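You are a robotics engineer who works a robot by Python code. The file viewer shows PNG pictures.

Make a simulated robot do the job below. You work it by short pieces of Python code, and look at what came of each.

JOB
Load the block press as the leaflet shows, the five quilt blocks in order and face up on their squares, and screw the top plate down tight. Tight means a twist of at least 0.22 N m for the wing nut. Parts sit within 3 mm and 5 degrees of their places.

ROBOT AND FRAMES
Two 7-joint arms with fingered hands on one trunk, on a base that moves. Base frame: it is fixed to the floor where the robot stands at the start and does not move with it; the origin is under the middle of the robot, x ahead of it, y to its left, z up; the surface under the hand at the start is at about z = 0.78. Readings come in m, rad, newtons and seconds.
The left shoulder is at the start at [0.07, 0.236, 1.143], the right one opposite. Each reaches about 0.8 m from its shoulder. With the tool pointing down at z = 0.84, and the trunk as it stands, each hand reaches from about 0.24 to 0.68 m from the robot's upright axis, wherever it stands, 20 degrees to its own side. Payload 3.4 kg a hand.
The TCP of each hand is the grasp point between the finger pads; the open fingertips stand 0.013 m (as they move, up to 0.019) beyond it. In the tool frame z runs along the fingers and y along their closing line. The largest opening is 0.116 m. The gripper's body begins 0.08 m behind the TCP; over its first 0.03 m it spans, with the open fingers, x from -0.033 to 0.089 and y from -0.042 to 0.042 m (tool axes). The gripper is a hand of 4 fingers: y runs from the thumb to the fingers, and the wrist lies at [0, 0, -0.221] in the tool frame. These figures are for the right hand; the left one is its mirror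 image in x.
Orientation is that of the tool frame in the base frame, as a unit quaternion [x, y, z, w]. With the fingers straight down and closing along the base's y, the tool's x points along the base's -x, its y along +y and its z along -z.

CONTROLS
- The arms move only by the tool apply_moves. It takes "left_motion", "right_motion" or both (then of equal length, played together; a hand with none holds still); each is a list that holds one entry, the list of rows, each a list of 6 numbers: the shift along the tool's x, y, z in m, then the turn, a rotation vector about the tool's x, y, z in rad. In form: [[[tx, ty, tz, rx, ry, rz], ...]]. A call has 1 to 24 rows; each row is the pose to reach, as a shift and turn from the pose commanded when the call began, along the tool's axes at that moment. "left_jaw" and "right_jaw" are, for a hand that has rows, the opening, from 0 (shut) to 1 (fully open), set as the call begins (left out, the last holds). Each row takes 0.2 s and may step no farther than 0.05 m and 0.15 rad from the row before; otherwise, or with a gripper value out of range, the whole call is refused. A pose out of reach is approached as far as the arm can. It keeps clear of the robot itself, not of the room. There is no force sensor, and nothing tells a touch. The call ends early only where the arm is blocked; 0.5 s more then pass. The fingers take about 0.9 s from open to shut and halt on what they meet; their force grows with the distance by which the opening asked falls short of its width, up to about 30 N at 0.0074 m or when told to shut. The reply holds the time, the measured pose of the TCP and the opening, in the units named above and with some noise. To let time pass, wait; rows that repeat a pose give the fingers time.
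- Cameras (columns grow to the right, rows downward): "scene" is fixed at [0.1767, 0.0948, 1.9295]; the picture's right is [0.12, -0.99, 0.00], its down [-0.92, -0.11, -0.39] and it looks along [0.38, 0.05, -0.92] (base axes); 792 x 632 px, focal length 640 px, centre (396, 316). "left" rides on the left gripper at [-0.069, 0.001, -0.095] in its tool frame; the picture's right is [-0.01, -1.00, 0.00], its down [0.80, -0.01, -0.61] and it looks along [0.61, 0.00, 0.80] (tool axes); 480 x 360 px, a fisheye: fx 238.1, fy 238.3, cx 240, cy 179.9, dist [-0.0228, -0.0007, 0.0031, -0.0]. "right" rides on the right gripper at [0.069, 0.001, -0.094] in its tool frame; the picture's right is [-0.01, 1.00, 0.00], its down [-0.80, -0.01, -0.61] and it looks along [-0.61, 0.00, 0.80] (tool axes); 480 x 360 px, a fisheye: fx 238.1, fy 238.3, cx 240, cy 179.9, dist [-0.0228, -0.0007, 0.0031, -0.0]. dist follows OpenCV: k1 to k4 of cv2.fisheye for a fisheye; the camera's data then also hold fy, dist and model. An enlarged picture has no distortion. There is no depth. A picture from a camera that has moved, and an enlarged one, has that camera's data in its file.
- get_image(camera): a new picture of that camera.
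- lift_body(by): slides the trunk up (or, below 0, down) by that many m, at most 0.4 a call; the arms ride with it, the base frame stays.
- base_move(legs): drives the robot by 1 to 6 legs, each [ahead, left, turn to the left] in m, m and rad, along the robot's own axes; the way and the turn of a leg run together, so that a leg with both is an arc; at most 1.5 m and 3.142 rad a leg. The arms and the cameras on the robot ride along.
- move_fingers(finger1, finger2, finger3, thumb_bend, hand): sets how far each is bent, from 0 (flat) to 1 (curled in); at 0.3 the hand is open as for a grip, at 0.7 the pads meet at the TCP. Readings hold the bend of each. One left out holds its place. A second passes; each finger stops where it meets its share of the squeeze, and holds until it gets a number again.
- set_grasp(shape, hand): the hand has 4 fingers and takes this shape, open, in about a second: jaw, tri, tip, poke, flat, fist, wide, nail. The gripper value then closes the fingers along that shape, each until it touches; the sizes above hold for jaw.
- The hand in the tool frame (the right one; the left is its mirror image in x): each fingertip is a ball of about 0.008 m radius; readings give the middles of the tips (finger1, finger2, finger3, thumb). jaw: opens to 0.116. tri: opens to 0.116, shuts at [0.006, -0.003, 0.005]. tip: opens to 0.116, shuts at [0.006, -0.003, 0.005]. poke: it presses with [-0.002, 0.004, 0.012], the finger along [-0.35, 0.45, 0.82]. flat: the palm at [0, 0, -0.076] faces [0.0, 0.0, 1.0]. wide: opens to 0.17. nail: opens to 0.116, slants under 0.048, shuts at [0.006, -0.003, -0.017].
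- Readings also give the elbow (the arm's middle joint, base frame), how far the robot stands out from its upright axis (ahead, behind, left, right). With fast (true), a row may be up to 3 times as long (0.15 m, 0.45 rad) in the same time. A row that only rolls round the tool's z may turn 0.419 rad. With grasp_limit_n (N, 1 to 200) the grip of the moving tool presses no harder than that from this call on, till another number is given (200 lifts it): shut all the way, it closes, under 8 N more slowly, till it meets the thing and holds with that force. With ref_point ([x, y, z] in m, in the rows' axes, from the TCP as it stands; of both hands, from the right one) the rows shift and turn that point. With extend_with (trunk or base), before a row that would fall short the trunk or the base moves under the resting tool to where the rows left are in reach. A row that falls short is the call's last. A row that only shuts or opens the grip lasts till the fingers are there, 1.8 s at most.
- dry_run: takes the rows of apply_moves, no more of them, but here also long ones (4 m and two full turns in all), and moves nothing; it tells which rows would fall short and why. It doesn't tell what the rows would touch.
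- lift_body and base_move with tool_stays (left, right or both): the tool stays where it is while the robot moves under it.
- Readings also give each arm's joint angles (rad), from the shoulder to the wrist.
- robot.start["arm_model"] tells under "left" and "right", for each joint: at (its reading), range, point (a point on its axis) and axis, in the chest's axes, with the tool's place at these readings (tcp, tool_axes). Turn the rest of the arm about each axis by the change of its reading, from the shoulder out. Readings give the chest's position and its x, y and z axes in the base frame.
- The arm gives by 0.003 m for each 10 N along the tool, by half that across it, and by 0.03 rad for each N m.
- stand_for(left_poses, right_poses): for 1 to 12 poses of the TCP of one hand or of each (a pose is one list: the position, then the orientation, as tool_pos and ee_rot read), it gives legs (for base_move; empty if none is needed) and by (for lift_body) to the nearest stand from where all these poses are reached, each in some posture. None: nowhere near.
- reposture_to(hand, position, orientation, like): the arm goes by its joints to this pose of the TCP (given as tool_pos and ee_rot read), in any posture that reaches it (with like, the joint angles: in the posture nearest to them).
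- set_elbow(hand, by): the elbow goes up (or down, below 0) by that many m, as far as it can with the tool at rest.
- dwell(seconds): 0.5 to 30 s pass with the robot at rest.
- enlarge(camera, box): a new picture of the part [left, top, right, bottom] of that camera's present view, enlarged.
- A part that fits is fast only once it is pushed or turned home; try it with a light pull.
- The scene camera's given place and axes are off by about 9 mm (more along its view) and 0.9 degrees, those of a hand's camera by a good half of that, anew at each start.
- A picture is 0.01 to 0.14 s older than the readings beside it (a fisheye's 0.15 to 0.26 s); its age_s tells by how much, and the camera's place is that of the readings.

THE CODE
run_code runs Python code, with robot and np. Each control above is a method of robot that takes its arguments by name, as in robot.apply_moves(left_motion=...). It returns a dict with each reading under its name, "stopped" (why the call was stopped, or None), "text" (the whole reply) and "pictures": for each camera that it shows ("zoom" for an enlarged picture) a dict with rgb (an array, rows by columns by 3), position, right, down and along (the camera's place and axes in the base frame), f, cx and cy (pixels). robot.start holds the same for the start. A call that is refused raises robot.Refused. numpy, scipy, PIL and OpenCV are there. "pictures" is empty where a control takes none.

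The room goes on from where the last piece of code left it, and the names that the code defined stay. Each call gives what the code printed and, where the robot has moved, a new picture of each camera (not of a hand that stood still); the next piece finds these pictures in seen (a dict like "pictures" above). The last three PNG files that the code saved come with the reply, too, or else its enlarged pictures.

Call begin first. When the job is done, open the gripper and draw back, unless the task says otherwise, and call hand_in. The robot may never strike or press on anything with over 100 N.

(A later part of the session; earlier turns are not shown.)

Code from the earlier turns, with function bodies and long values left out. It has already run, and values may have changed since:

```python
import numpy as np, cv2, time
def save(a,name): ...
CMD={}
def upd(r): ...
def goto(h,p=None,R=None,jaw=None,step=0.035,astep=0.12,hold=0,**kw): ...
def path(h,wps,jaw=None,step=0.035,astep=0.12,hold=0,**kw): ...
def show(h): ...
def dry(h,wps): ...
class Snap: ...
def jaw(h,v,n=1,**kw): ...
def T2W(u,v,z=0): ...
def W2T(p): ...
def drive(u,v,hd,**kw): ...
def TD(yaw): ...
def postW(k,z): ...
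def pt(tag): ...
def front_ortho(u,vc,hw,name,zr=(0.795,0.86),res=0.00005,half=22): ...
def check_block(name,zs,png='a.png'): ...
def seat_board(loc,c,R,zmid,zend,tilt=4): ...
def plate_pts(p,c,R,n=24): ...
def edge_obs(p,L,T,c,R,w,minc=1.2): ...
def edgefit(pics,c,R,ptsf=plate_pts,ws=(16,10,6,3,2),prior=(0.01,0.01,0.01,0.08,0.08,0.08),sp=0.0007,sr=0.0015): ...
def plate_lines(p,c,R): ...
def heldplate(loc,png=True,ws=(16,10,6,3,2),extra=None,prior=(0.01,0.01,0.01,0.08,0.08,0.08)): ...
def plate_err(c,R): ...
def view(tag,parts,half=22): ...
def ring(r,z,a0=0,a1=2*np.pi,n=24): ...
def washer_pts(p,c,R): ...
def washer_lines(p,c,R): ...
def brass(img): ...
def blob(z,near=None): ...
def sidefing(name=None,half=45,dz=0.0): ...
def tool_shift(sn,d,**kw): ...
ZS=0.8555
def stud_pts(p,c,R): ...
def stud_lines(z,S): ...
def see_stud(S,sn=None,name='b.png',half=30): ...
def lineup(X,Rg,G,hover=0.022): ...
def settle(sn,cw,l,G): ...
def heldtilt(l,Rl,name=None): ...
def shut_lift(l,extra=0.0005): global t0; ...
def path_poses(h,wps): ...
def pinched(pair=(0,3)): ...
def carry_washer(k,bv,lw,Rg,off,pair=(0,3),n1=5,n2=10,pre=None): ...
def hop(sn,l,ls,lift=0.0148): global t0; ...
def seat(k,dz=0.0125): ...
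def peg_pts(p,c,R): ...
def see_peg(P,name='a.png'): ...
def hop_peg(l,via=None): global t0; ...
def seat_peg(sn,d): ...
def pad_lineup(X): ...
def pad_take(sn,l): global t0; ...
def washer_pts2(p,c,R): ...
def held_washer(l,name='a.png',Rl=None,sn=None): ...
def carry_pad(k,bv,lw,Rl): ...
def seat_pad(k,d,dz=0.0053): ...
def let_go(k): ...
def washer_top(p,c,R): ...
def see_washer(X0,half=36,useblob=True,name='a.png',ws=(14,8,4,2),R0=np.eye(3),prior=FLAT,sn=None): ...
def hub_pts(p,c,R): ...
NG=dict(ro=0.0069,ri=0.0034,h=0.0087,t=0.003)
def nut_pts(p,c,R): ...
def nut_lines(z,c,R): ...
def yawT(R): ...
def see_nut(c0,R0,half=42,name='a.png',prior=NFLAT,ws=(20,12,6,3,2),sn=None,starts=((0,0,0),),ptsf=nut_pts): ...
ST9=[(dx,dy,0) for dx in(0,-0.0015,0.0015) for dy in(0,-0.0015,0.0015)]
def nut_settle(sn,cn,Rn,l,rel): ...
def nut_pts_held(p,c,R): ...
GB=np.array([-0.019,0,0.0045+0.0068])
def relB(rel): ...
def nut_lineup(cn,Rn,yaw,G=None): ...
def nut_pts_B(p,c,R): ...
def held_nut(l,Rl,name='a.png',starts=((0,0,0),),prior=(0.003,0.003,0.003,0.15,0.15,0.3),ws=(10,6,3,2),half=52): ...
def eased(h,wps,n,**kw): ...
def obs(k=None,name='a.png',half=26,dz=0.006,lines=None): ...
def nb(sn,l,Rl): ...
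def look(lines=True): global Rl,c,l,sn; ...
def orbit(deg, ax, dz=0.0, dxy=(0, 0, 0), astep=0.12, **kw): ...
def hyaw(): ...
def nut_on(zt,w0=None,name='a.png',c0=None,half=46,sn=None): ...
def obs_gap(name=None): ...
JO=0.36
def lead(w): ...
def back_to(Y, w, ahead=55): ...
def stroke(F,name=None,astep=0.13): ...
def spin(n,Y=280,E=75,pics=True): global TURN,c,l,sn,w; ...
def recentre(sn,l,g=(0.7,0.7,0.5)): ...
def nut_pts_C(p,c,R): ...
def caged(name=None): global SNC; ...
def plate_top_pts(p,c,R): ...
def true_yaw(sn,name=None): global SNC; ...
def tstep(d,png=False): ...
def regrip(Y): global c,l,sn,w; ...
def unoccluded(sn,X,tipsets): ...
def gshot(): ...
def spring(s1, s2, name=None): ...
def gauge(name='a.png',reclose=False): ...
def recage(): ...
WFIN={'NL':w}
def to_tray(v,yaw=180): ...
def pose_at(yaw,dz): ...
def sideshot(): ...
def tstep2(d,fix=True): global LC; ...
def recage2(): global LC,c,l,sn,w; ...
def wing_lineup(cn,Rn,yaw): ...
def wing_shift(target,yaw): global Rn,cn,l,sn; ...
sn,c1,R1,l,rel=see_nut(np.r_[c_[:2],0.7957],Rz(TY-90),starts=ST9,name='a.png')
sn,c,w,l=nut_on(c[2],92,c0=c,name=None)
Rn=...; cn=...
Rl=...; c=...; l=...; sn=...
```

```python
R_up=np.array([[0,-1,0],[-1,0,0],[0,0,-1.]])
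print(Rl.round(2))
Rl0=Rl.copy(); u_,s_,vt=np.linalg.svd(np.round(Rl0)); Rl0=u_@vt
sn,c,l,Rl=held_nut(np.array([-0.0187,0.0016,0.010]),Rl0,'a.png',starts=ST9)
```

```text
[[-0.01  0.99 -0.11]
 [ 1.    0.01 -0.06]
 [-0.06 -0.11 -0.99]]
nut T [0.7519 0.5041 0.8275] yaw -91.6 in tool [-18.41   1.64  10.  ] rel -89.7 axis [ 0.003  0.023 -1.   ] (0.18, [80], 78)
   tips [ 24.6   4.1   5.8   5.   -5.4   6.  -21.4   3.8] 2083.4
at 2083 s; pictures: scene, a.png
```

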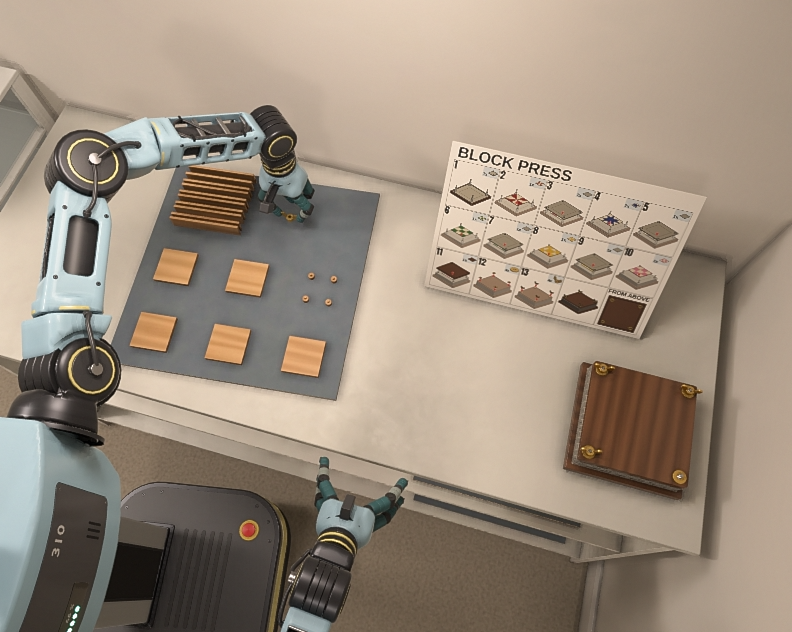

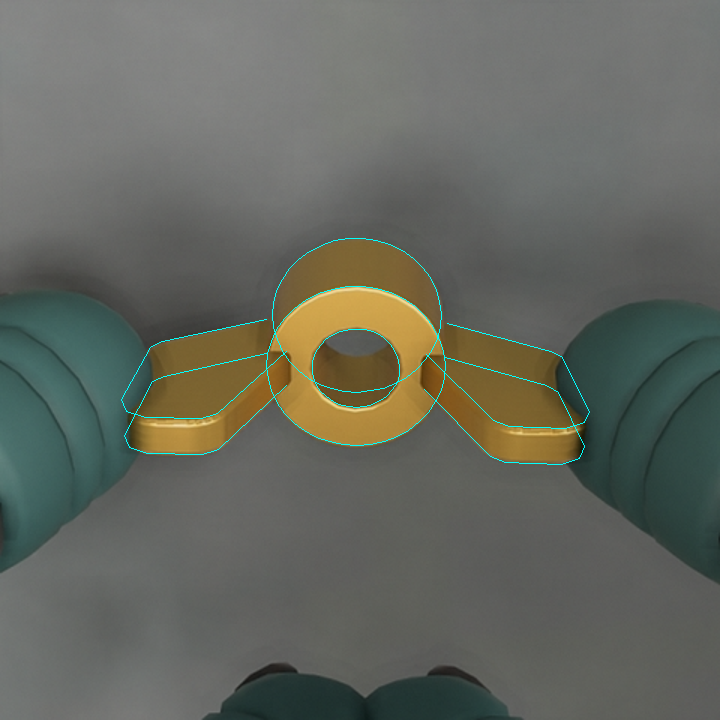

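```python
eased('left',[(T2W(0.72,0.49,0.86),TD(200)),(T2W(0.53,0.43,0.86),TD(270))],22)
sn,c,l,Rl=held_nut(l,Rl,None,starts=ST9[:3])
drive(0.04,0.19,-80)
sn,c,l,Rl=held_nut(l,Rl,'a.png',starts=ST9[:3]); show('left'); print(W2T(CMD['left'][0]))
K='NR'; so=Snap('right'); obs(name='c.png')
lb=l+Rl@[0,0,-NG['h']]; St=postW(K,ZS)
print(dry('left',[(CMD['left'][0]+[0,0,0.055],CMD['left'][1]),pose_at(275,0.04),pose_at(275,0.0),pose_at(200,0),pose_at(128,0),pose_at(230,0),pose_at(335,0)]))
```

```text
nut T [0.532  0.4115 0.85  ] yaw -0.8 in tool [-18.35   1.11   9.39] rel -89.3 axis [ 0.009 -0.002 -1.   ] (0.26, [78], 61)
   tips [ 24.9   4.3   5.8   5.   -5.4   6.  -21.4   3.8] 2088.8
base T [  0.0388   0.1905 -80.2474] out [0.52, 0.263, 0.525, 0.333]
nut T [ 0.527  -0.0207  0.8499] yaw -0.4 in tool [-18.58   1.16   8.92] rel -89.8 axis [ 0.002  0.003 -1.   ] (0.24, [80], 76)
   tips [ 24.9   4.3   5.8   5.   -5.4   6.  -21.4   3.8] 2092.0
left pos [ 0.518  -0.0866  0.8589] errmm [ 0.3 -0.2 -0.2] errdeg [0. 0. 0.] gap 0.0176 q [ 0.18  2.31 -0.82  2.27  1.94 -0.73  1.54] elbow [0.5226, 0.1285, 1.3023]
[ 0.5249 -0.0016  0.8591]
every row is in reach
left fingertips at the last pose, as now bent (base frame): [[0.407, -0.333, 0.869], [0.366, -0.327, 0.868], [0.359, -0.336, 0.868], [0.381, -0.37, 0.869]]
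at 2093 s; pictures: scene, right, left, a.png, c.png
```

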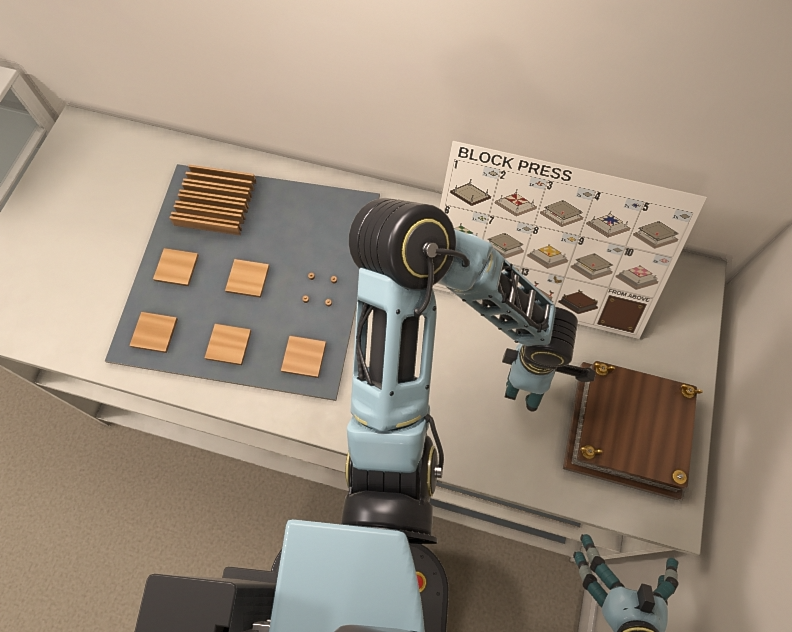

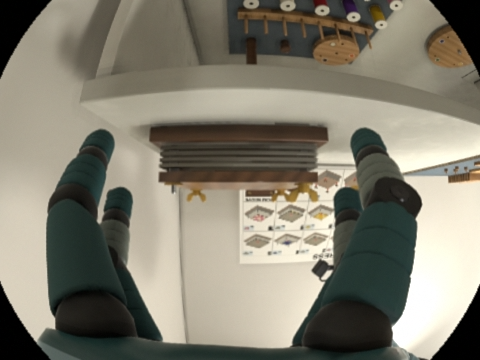

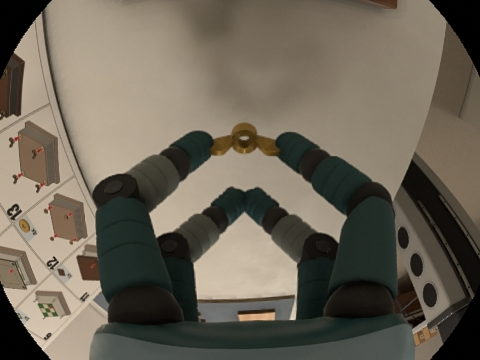

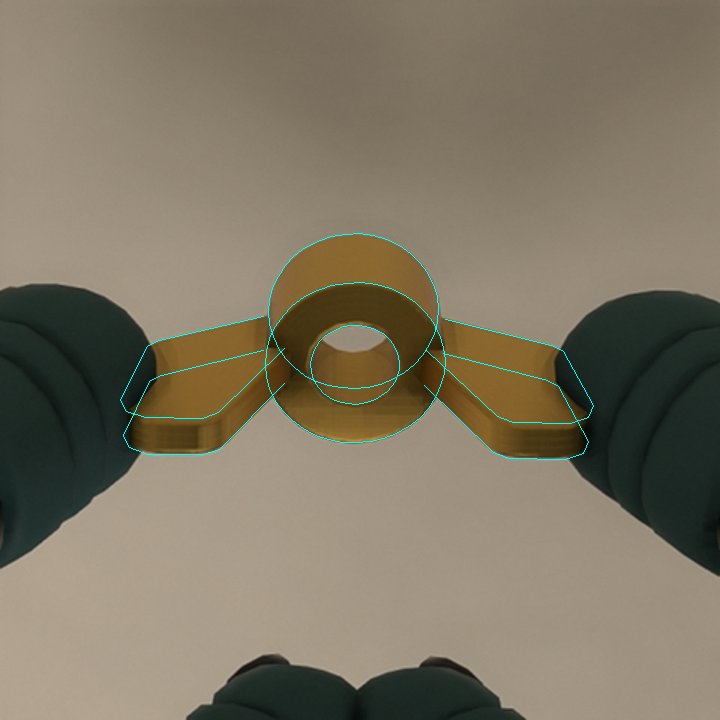

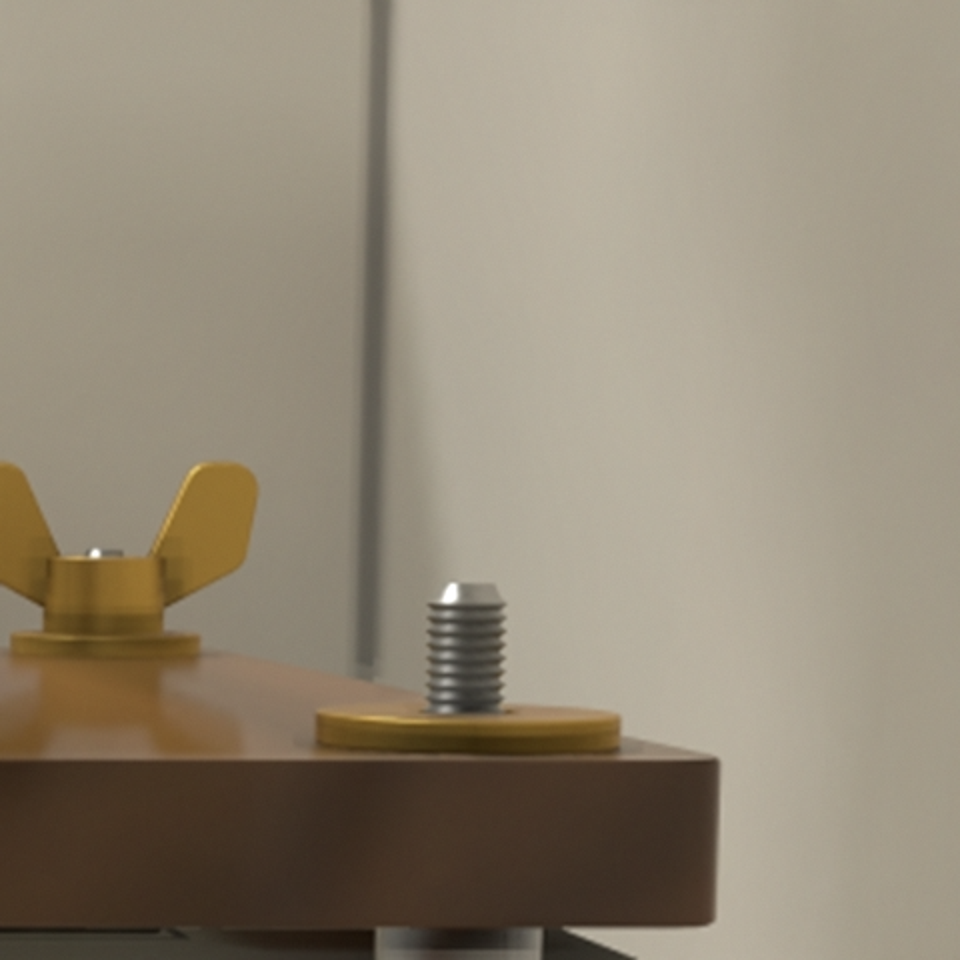

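```python
eased('left',[(CMD['left'][0]+[0,0,0.055],CMD['left'][1]),pose_at(275,0.04)],24)
sn,c,l,Rl=held_nut(l,Rl,None,starts=ST9[:3]); lb=l+Rl@[0,0,-NG['h']]
goto('left',*pose_at(275,0.012),step=0.008); show('left')
look()
```

```text
nut T [ 0.4452 -0.2831  0.9039] yaw 4.7 in tool [-18.45   1.18   8.64] rel -89.9 axis [ 0.006 -0.004 -1.   ] (0.24, [77], 68)
   tips [ 22.9   4.2   5.8   5.   -5.4   6.  -21.4   3.8] 2098.2
left pos [ 0.3945 -0.3324  0.8846] errmm [ 1.4  0.3 -0.2] errdeg [ 0.16 -0.17 -0.16] gap 0.0176 q [-0.93  2.4   0.54  1.54  2.11 -1.08  1.91] elbow [0.479, -0.0685, 1.2399]
nut T [ 0.4458 -0.283   0.8764] yaw 4.8 in tool [-18.51   1.2    8.49] rel 90.0 axis [ 0.004 -0.001 -1.   ] (0.25, [77], 71)
   tips [ 22.9   4.2   5.8   5.   -5.4   6.  -21.4   3.8] 2099.8
bottom - stud [ 1.29  0.14 12.24]
at 2100 s; pictures: scene, left, b.png, a.png
```

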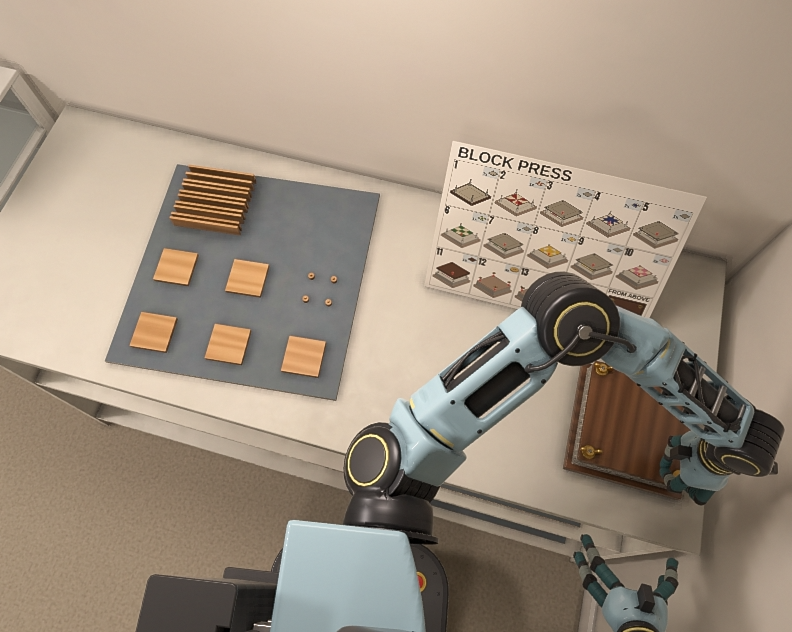

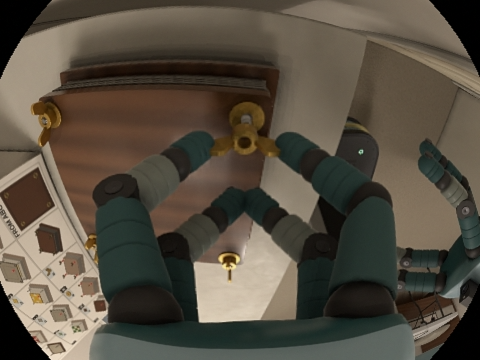

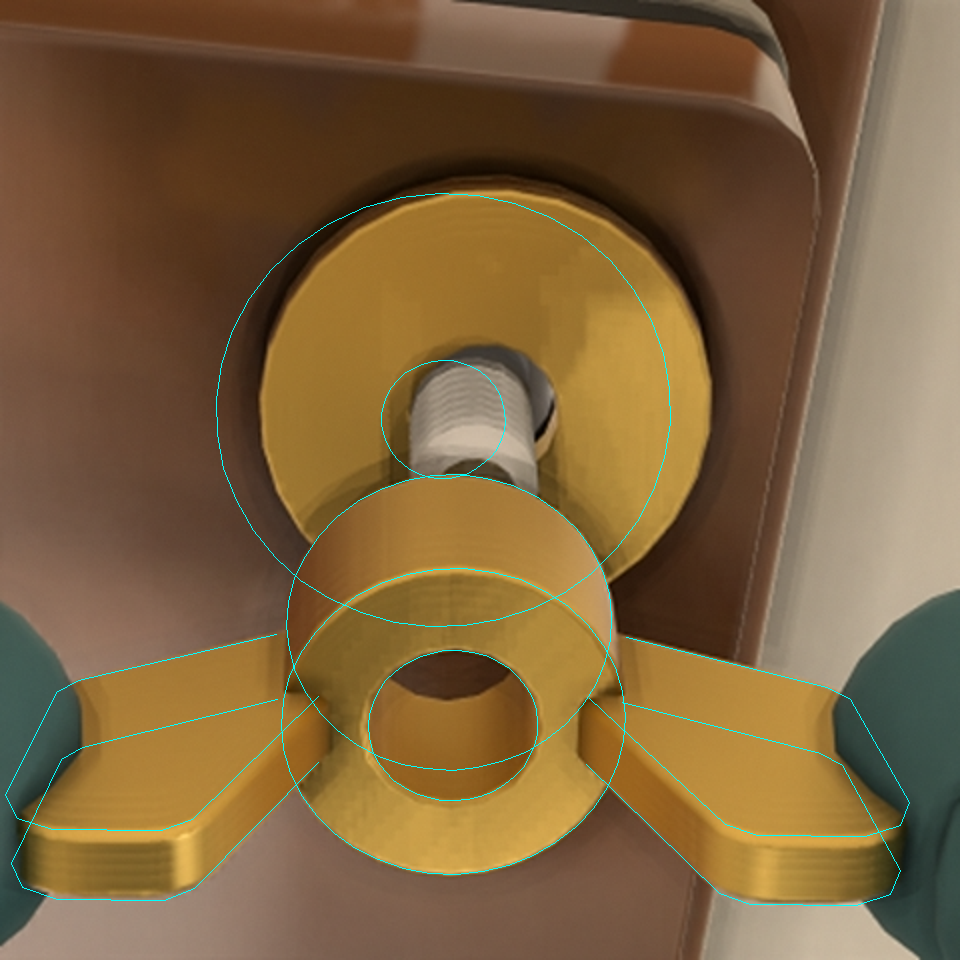

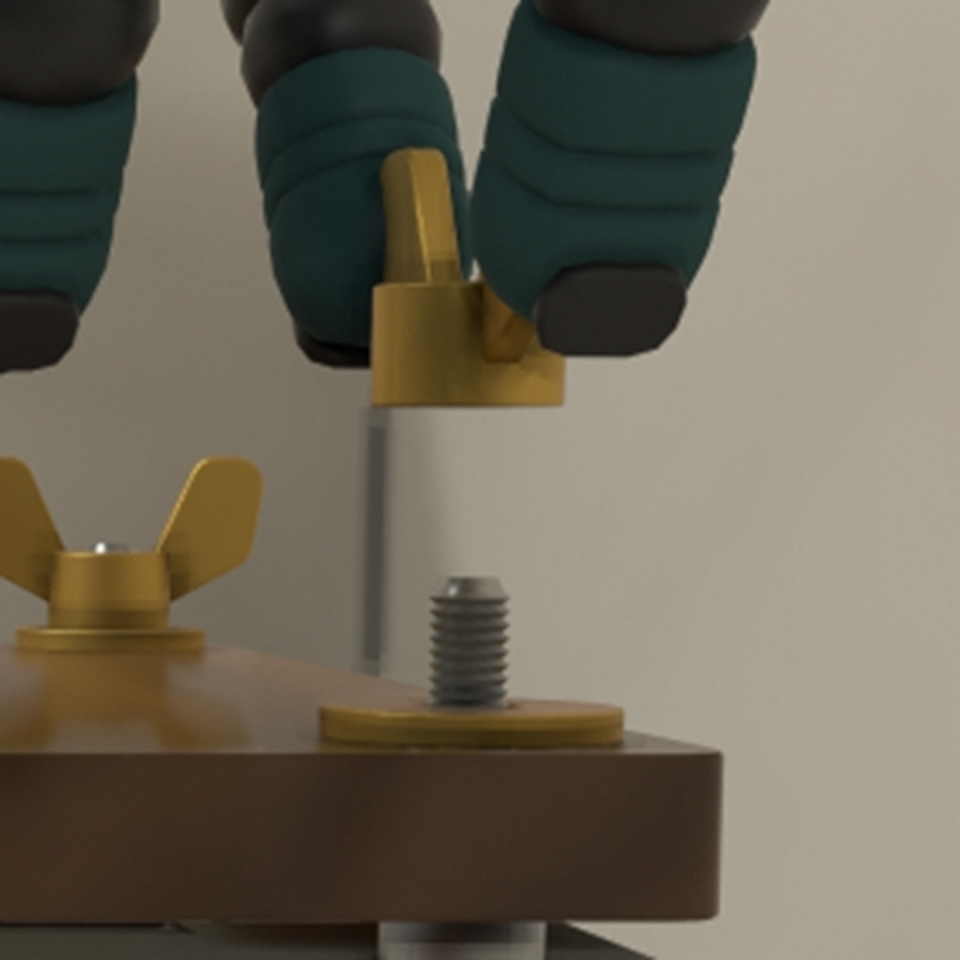

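```python
goto('left',CMD['left'][0]+T2W(-0.0012,0.0002,-0.0098),step=0.004); upd(robot.dwell(seconds=0.5)); show('left'); look()
```

```text
left pos [ 0.3919 -0.3315  0.875 ] errmm [-0.1  0.8 -0. ] errdeg [ 0.08 -0.08 -0.16] gap 0.0176 q [-0.95  2.41  0.53  1.54  2.1  -1.06  1.92] elbow [0.4773, -0.0713, 1.2351]
nut T [ 0.4436 -0.2827  0.8666] yaw 5.1 in tool [-18.64   1.23   8.25] rel 89.8 axis [ 0.001  0.004 -1.   ] (0.33, [77], 66)
   tips [ 22.9   4.2   5.8   5.   -5.4   6.  -21.4   3.8] 2101.8
bottom - stud [-0.98  0.52  2.44]
at 2102 s; pictures: scene, left, b.png, a.png
```

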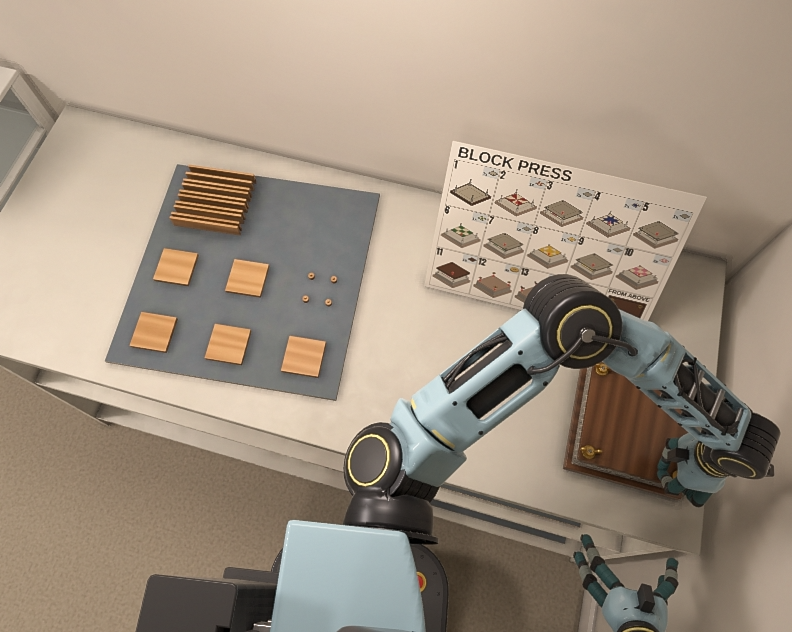

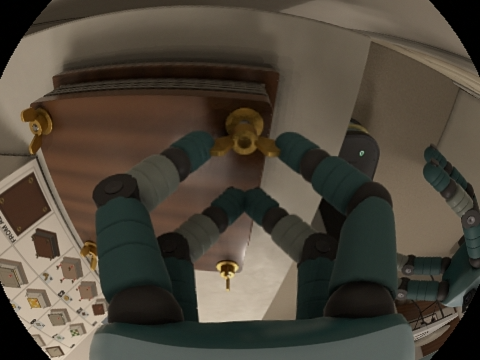

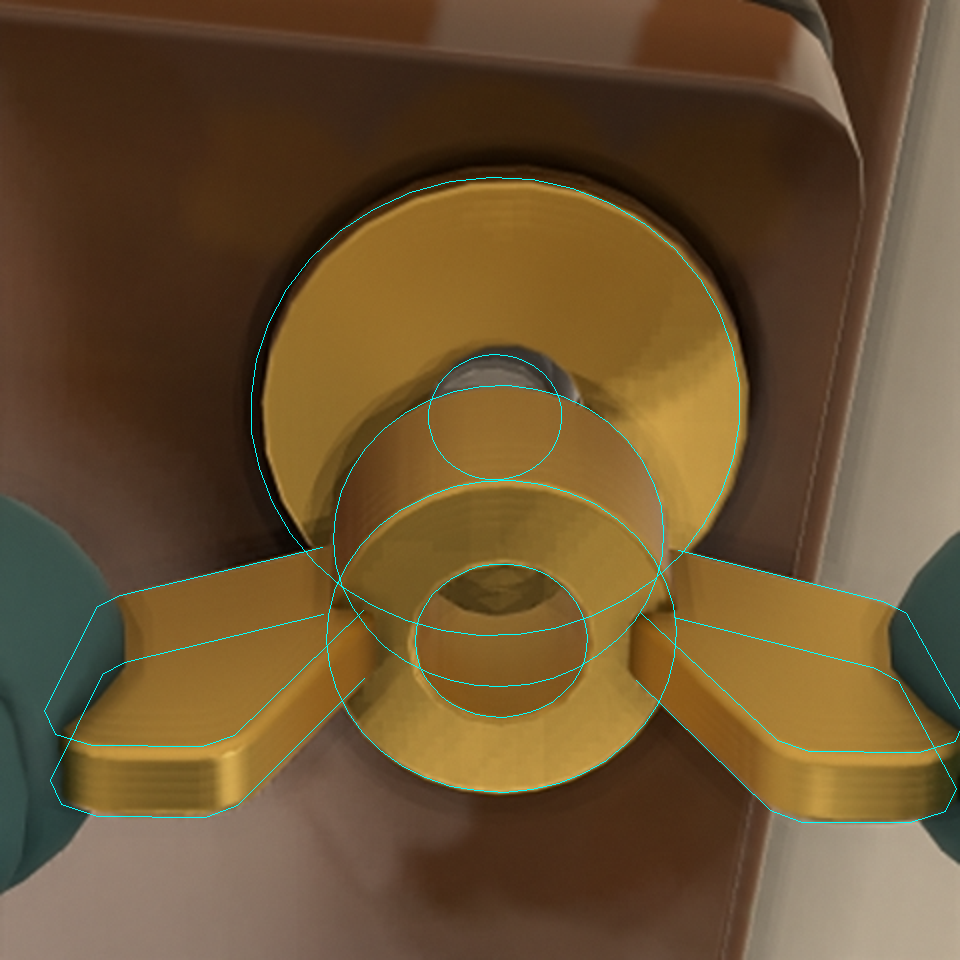

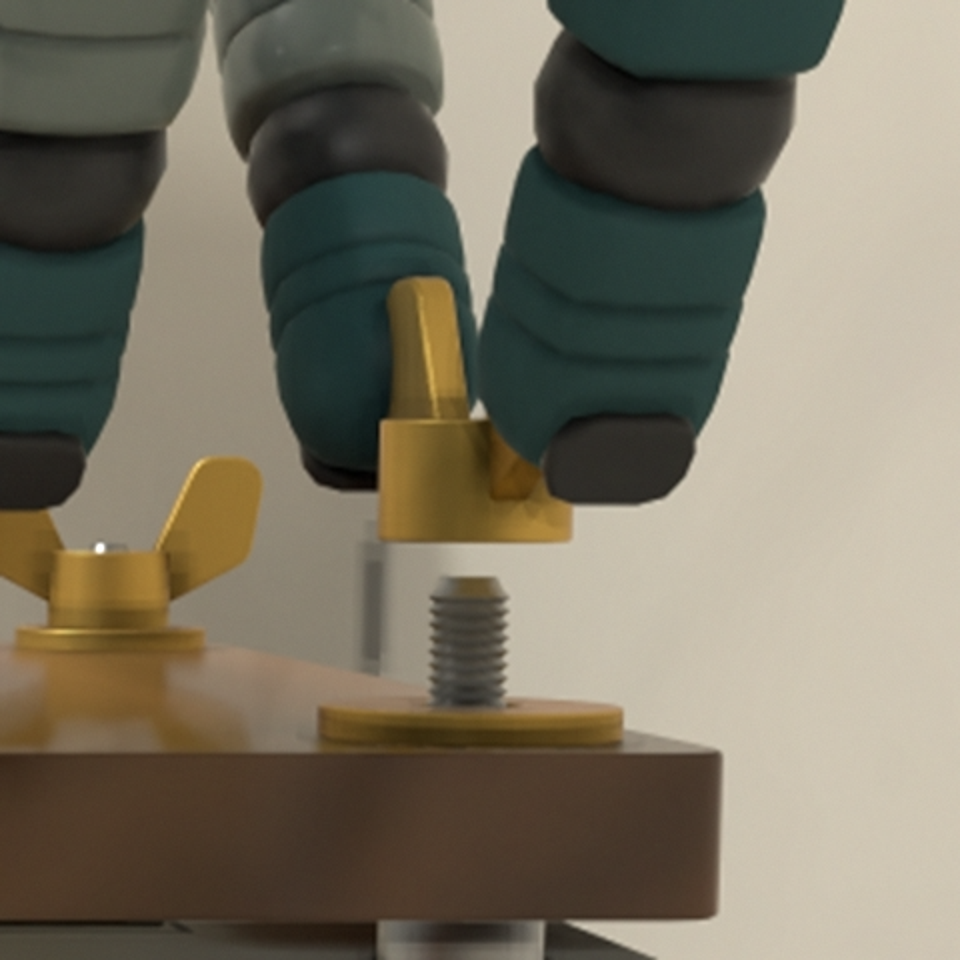

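```python
def sideshot(): return cv2.resize(obs(name=None,half=20)['rgb'][::-1,::-1][120:420,90:390],(240,240),interpolation=cv2.INTER_AREA)
out=[]
for d in ((0,0.0003,-0.0015),(0,0,-0.003)):
    goto('left',CMD['left'][0]+T2W(*d),step=0.001); upd(robot.dwell(seconds=0.5)); show('left'); out.append(sideshot())
look()
save(cv2.resize(np.hstack(out),None,fx=2.5,fy=2.5,interpolation=cv2.INTER_CUBIC),'c.png')
```

```text
left pos [ 0.3922 -0.332   0.874 ] errmm [0.2 0.  0.5] errdeg [ 0.08 -0.08 -0.16] gap 0.0176 q [-0.96  2.41  0.53  1.54  2.1  -1.05  1.92] elbow [0.4812, -0.0717, 1.233]
left pos [ 0.3915 -0.3321  0.8711] errmm [-0.5 -0.1  0.6] errdeg [ 0.08 -0.08 -0.16] gap 0.0168 q [-0.96  2.41  0.53  1.55  2.1  -1.04  1.92] elbow [0.4801, -0.0696, 1.2332]
nut T [ 0.4426 -0.283   0.8631] yaw 5.0 in tool [-18.67   0.71   7.21] rel 89.8 axis [ 0.016 -0.011 -1.   ] (0.33, [77], 66)
   tips [ 21.4   2.6   4.9   3.7  -3.6   3.9 -20.6   3.6] 2105.1
bottom - stud [-1.79  0.03 -1.13]
at 2105 s; pictures: scene, left, b.png, a.png, c.png
```

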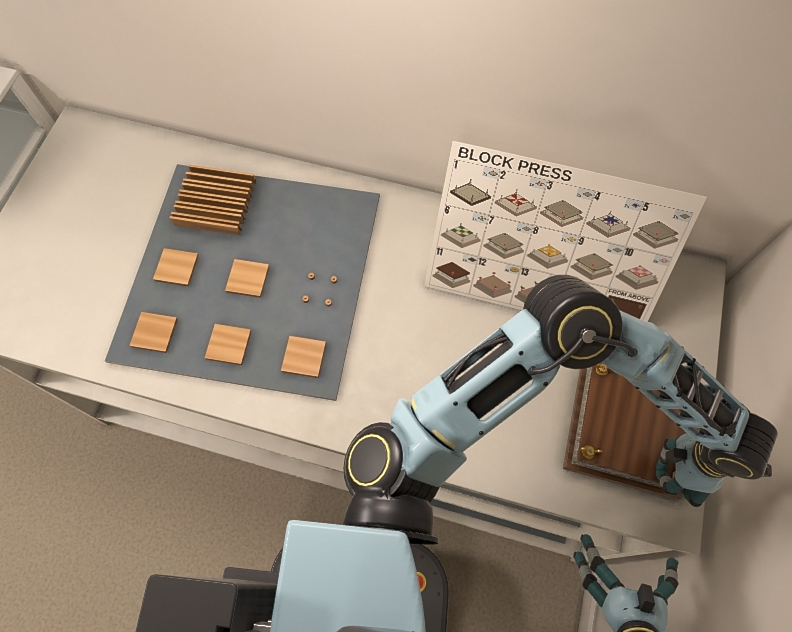

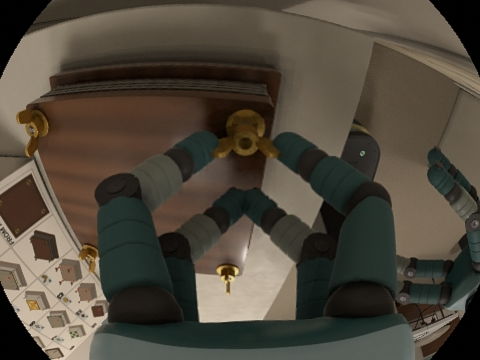

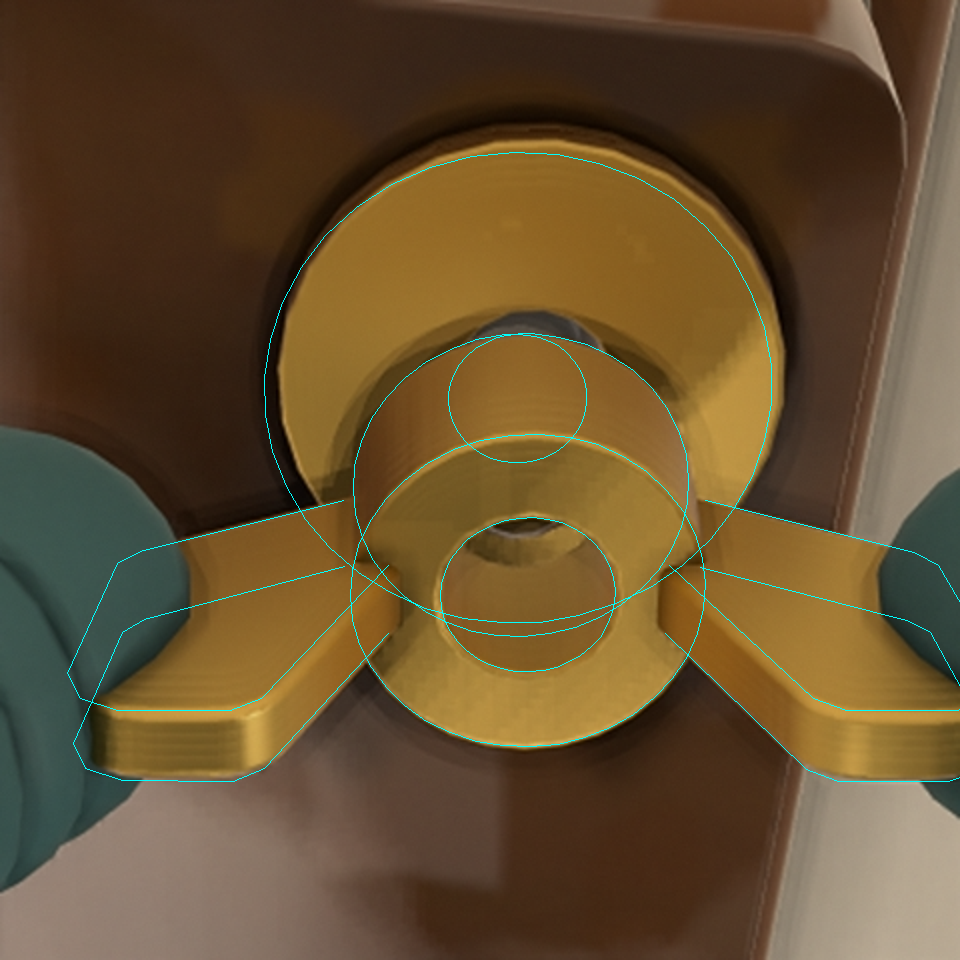

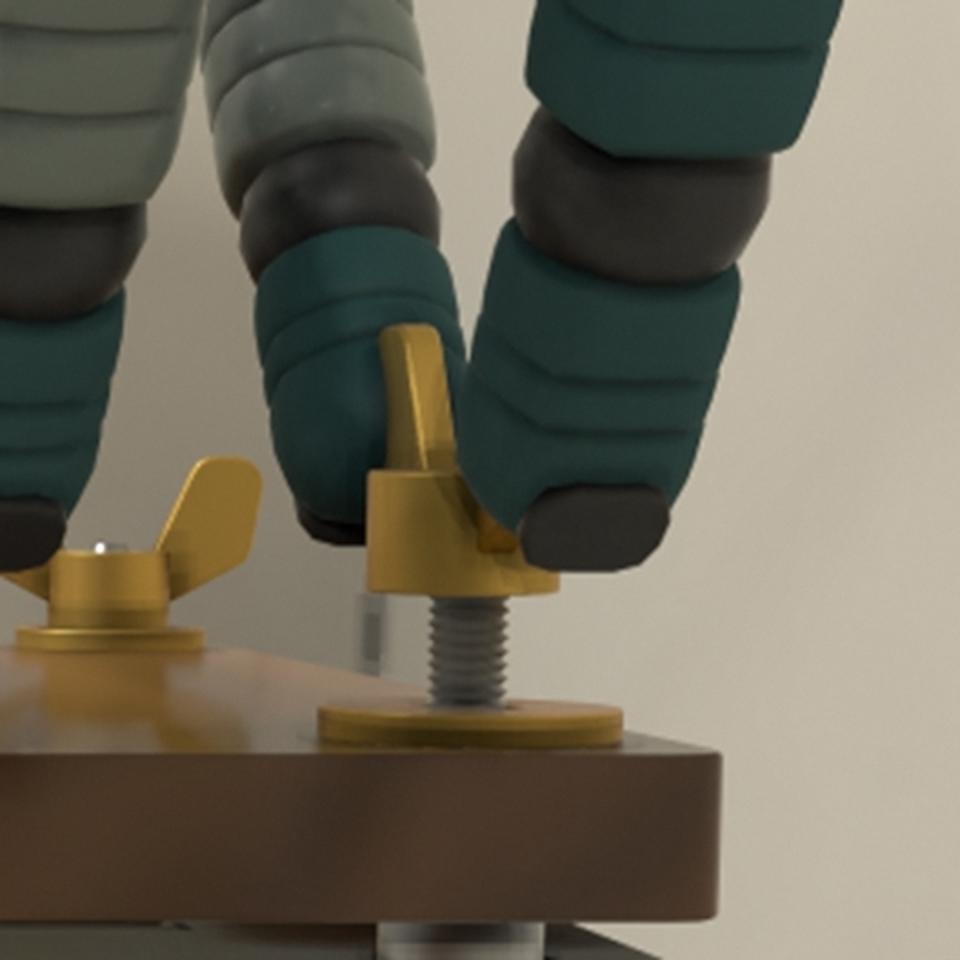

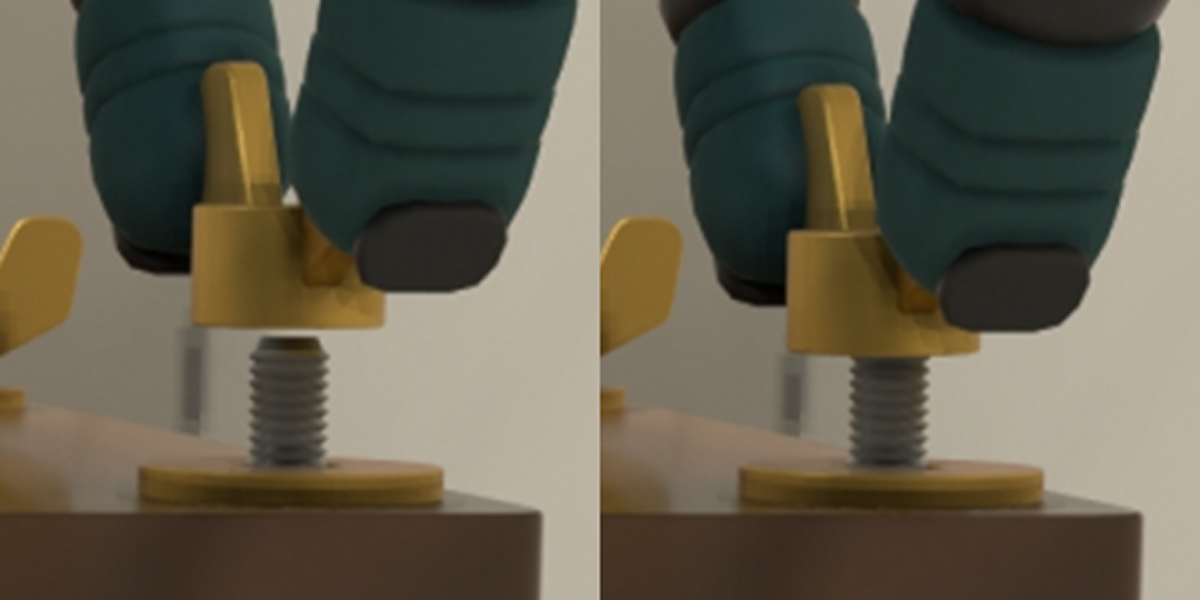

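```python
out=[]
for d in ((0,-0.0005,0),(0,0,-0.001)):
    goto('left',CMD['left'][0]+T2W(*d),step=0.001); upd(robot.dwell(seconds=0.5)); show('left'); sn,c,l,Rl=held_nut(l,Rl,'b.png'); out.append(sideshot())
save(cv2.resize(np.hstack(out),None,fx=2.5,fy=2.5,interpolation=cv2.INTER_CUBIC),'c.png')
```

```text
left pos [ 0.3913 -0.3324  0.8711] errmm [-0.7  0.1  0.6] errdeg [ 0.08 -0.08 -0.16] gap 0.0168 q [-0.96  2.41  0.53  1.54  2.1  -1.04  1.92] elbow [0.4753, -0.0689, 1.2341]
nut T [ 0.4425 -0.2835  0.8633] yaw 4.7 in tool [-18.79   0.7    6.96] rel -89.8 axis [-0.004 -0.009 -1.   ] (0.29, [79], 71)
   tips [ 21.4   2.6   4.9   3.7  -3.6   3.9 -20.6   3.6] 2106.4
left pos [ 0.3932 -0.3324  0.8692] errmm [ 1.2  0.1 -0.3] errdeg [ 0.08 -0.08 -0.16] gap 0.0168 q [-0.96  2.41  0.53  1.54  2.1  -1.04  1.92] elbow [0.4794, -0.0732, 1.2329]
nut T [ 0.4442 -0.283   0.8619] yaw 4.9 in tool [-18.63   0.68   7.14] rel 89.9 axis [ 0.008 -0.014 -1.   ] (0.23, [78], 64)
   tips [ 21.4   2.6   4.9   3.7  -3.6   3.9 -20.6   3.6] 2108.0
at 2108 s; pictures: scene, b.png, c.png
```

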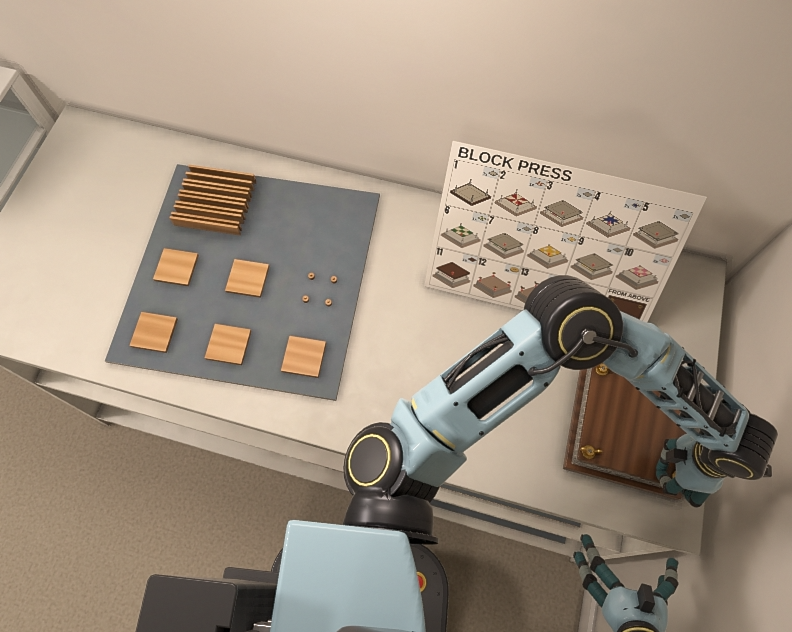

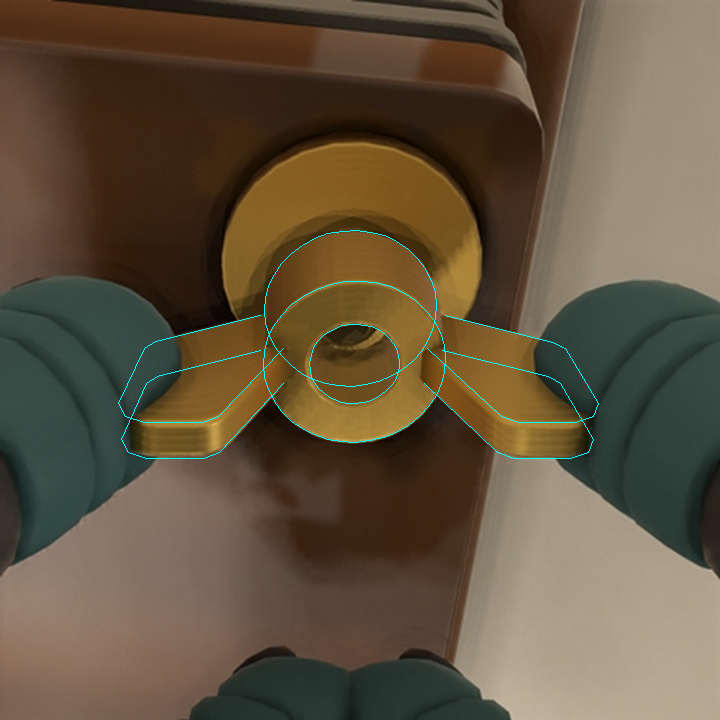

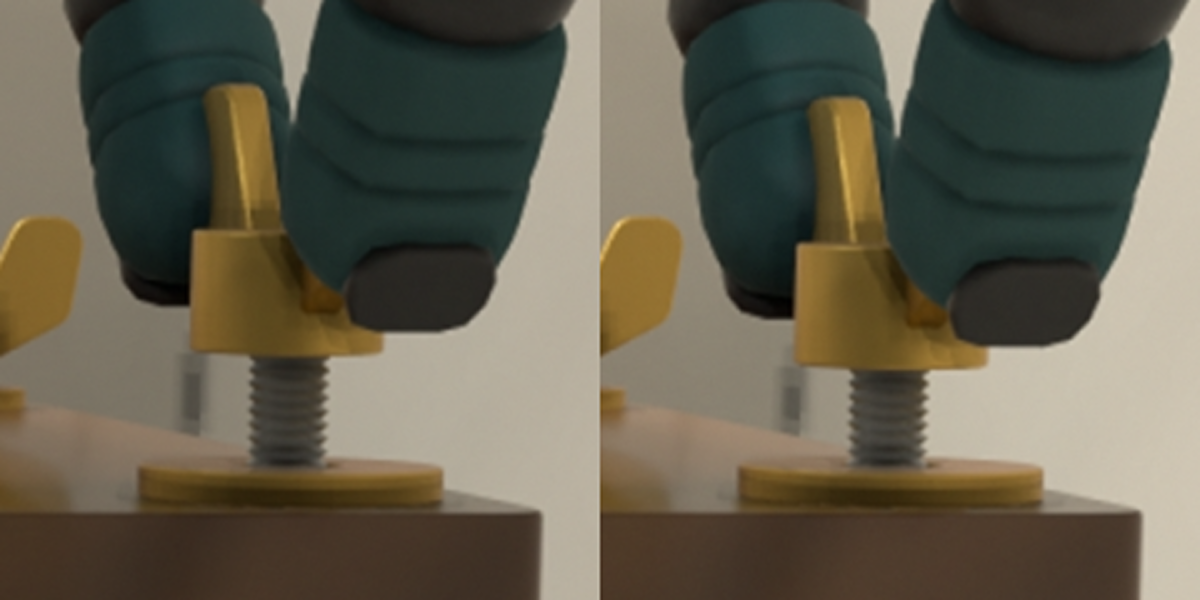

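```python
out=[]
for d in ((0,0.0001,-0.0012),(0,0,-0.0011),(0,0,-0.0007)):
    goto('left',CMD['left'][0]+T2W(*d),step=0.001); show('left'); sn,c,l,Rl=held_nut(l,Rl,None); out.append(sideshot())
save(cv2.resize(np.hstack(out),None,fx=2.5,fy=2.5,interpolation=cv2.INTER_CUBIC),'a.png')
```

```text
left pos [ 0.3923 -0.3329  0.8685] errmm [ 0.3 -0.5  0.2] errdeg [ 0.16 -0.17 -0.16] gap 0.017 q [-0.97  2.41  0.53  1.54  2.1  -1.04  1.92] elbow [0.4761, -0.0733, 1.2309]
nut T [ 0.4436 -0.2834  0.8613] yaw 4.6 in tool [-18.68   0.95   6.92] rel -89.8 axis [-0.004 -0.007 -1.   ] (0.3, [78], 69)
   tips [ 21.7   3.1   4.9   3.7  -3.6   3.9 -20.6   3.6] 2109.1
left pos [ 0.3923 -0.3328  0.8679] errmm [ 0.3 -0.4  0.7] errdeg [ 0.16 -0.17 -0.16] gap 0.017 q [-0.97  2.42  0.53  1.54  2.1  -1.04  1.92] elbow [0.4766, -0.0743, 1.229]
nut T [ 0.4436 -0.2837  0.8602] yaw 4.7 in tool [-18.59   1.     6.84] rel -89.8 axis [-0.031 -0.007 -1.   ] (0.26, [79], 72)
   tips [ 21.7   3.1   4.9   3.7  -3.6   3.9 -20.6   3.6] 2110.2
left pos [ 0.3929 -0.3322  0.8665] errmm [ 0.9  0.2 -0. ] errdeg [ 0.08 -0.08 -0.16] gap 0.017 q [-0.97  2.41  0.53  1.54  2.1  -1.04  1.92] elbow [0.4766, -0.0743, 1.229]
nut T [ 0.4442 -0.283   0.8599] yaw 4.6 in tool [-18.67   1.01   6.83] rel -89.8 axis [-0.002  0.009 -1.   ] (0.32, [79], 69)
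   tips [ 21.7   4.1   4.9   3.7  -3.6   3.9 -20.6   3.6] 2111.4
at 2111 s; pictures: scene, left, a.png
```

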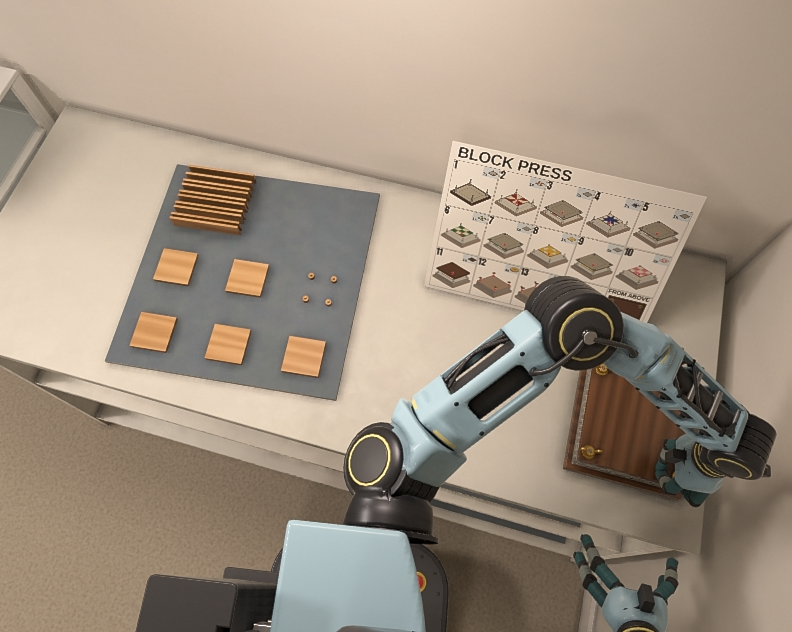

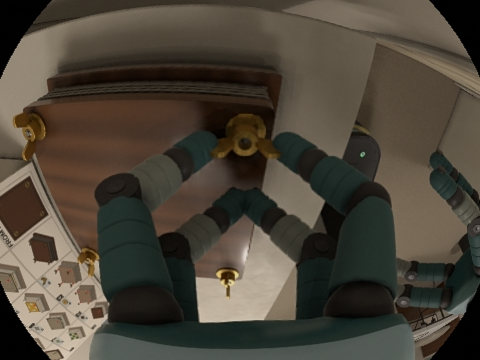

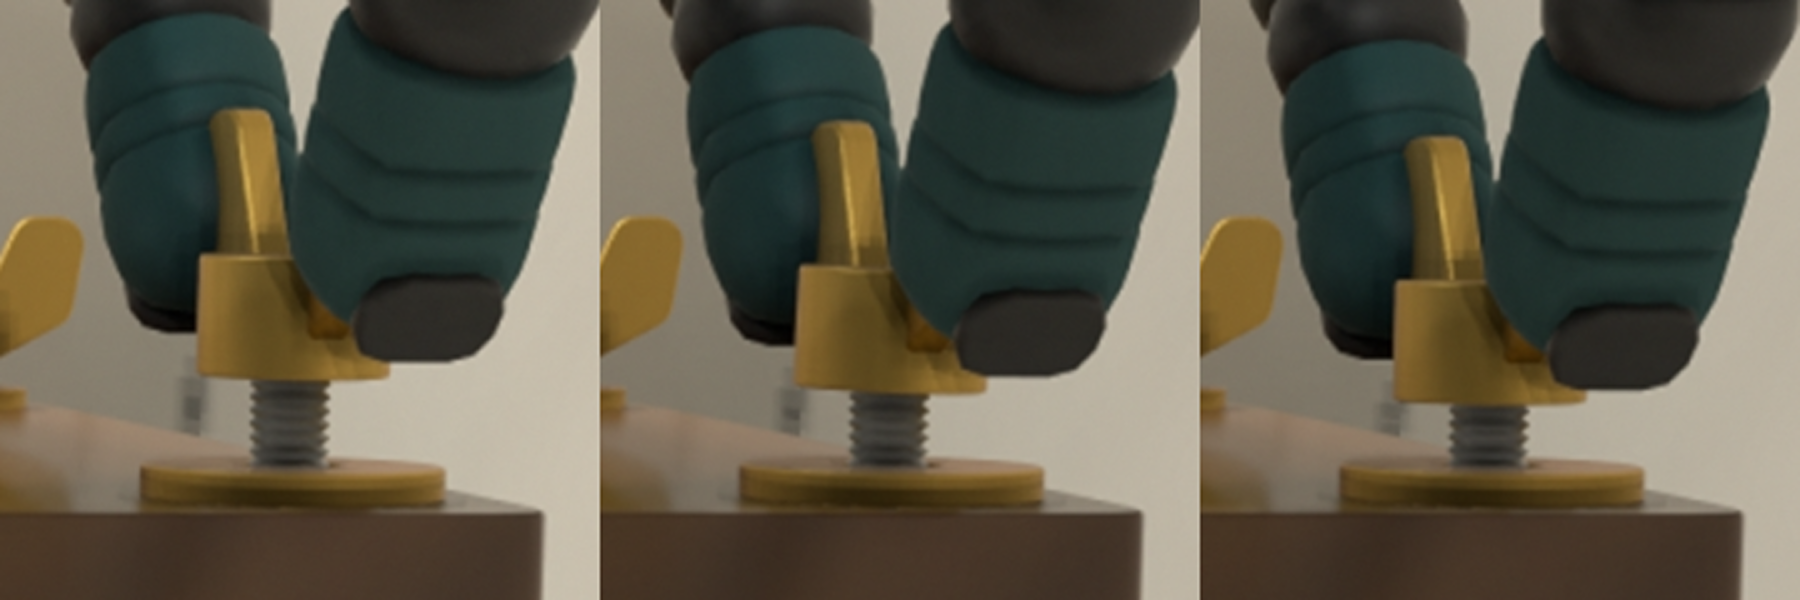

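```python
goto('left',CMD['left'][0]+[0,0,-0.0005],step=0.001); upd(robot.dwell(seconds=0.5)); sn,c,l,Rl=held_nut(l,Rl,None); o0=sideshot()
w0=(yawT(sn.Rt@Rl))%180
orbit(60,l,dz=-0.0002,astep=0.08); o1=sideshot()
sn,c,l,Rl=held_nut(l,Rl,'b.png'); show('left')
save(cv2.resize(np.hstack([o0,o1]),None,fx=2.5,fy=2.5,interpolation=cv2.INTER_CUBIC),'a.png')
```

```text
nut T [ 0.4442 -0.283   0.86  ] yaw 4.6 in tool [-18.65   0.97   6.76] rel -89.8 axis [-0.001  0.01  -1.   ] (0.29, [77], 65)
   tips [ 21.7   4.1   4.9   3.7  -3.6   3.9 -20.6   3.6] 2112.6
nut T [ 0.444  -0.2836  0.8593] yaw -52.5 in tool [-18.74   0.94   6.66] rel 87.7 axis [-0.003  0.008 -1.   ] (0.34, [80], 73)
   tips [ 21.7   4.1   4.9   3.7  -3.6   3.9 -19.8   3.8] 2116.3
left pos [ 0.4088 -0.3423  0.866 ] errmm [ 0.9 -0.1  0.2] errdeg [-0.25  0.06  0.2 ] gap 0.017 q [-1.06  2.34  0.66  1.47  2.01 -1.12  0.85] elbow [0.4892, -0.0708, 1.2078]
at 2116 s; pictures: scene, left, b.png, a.png
```

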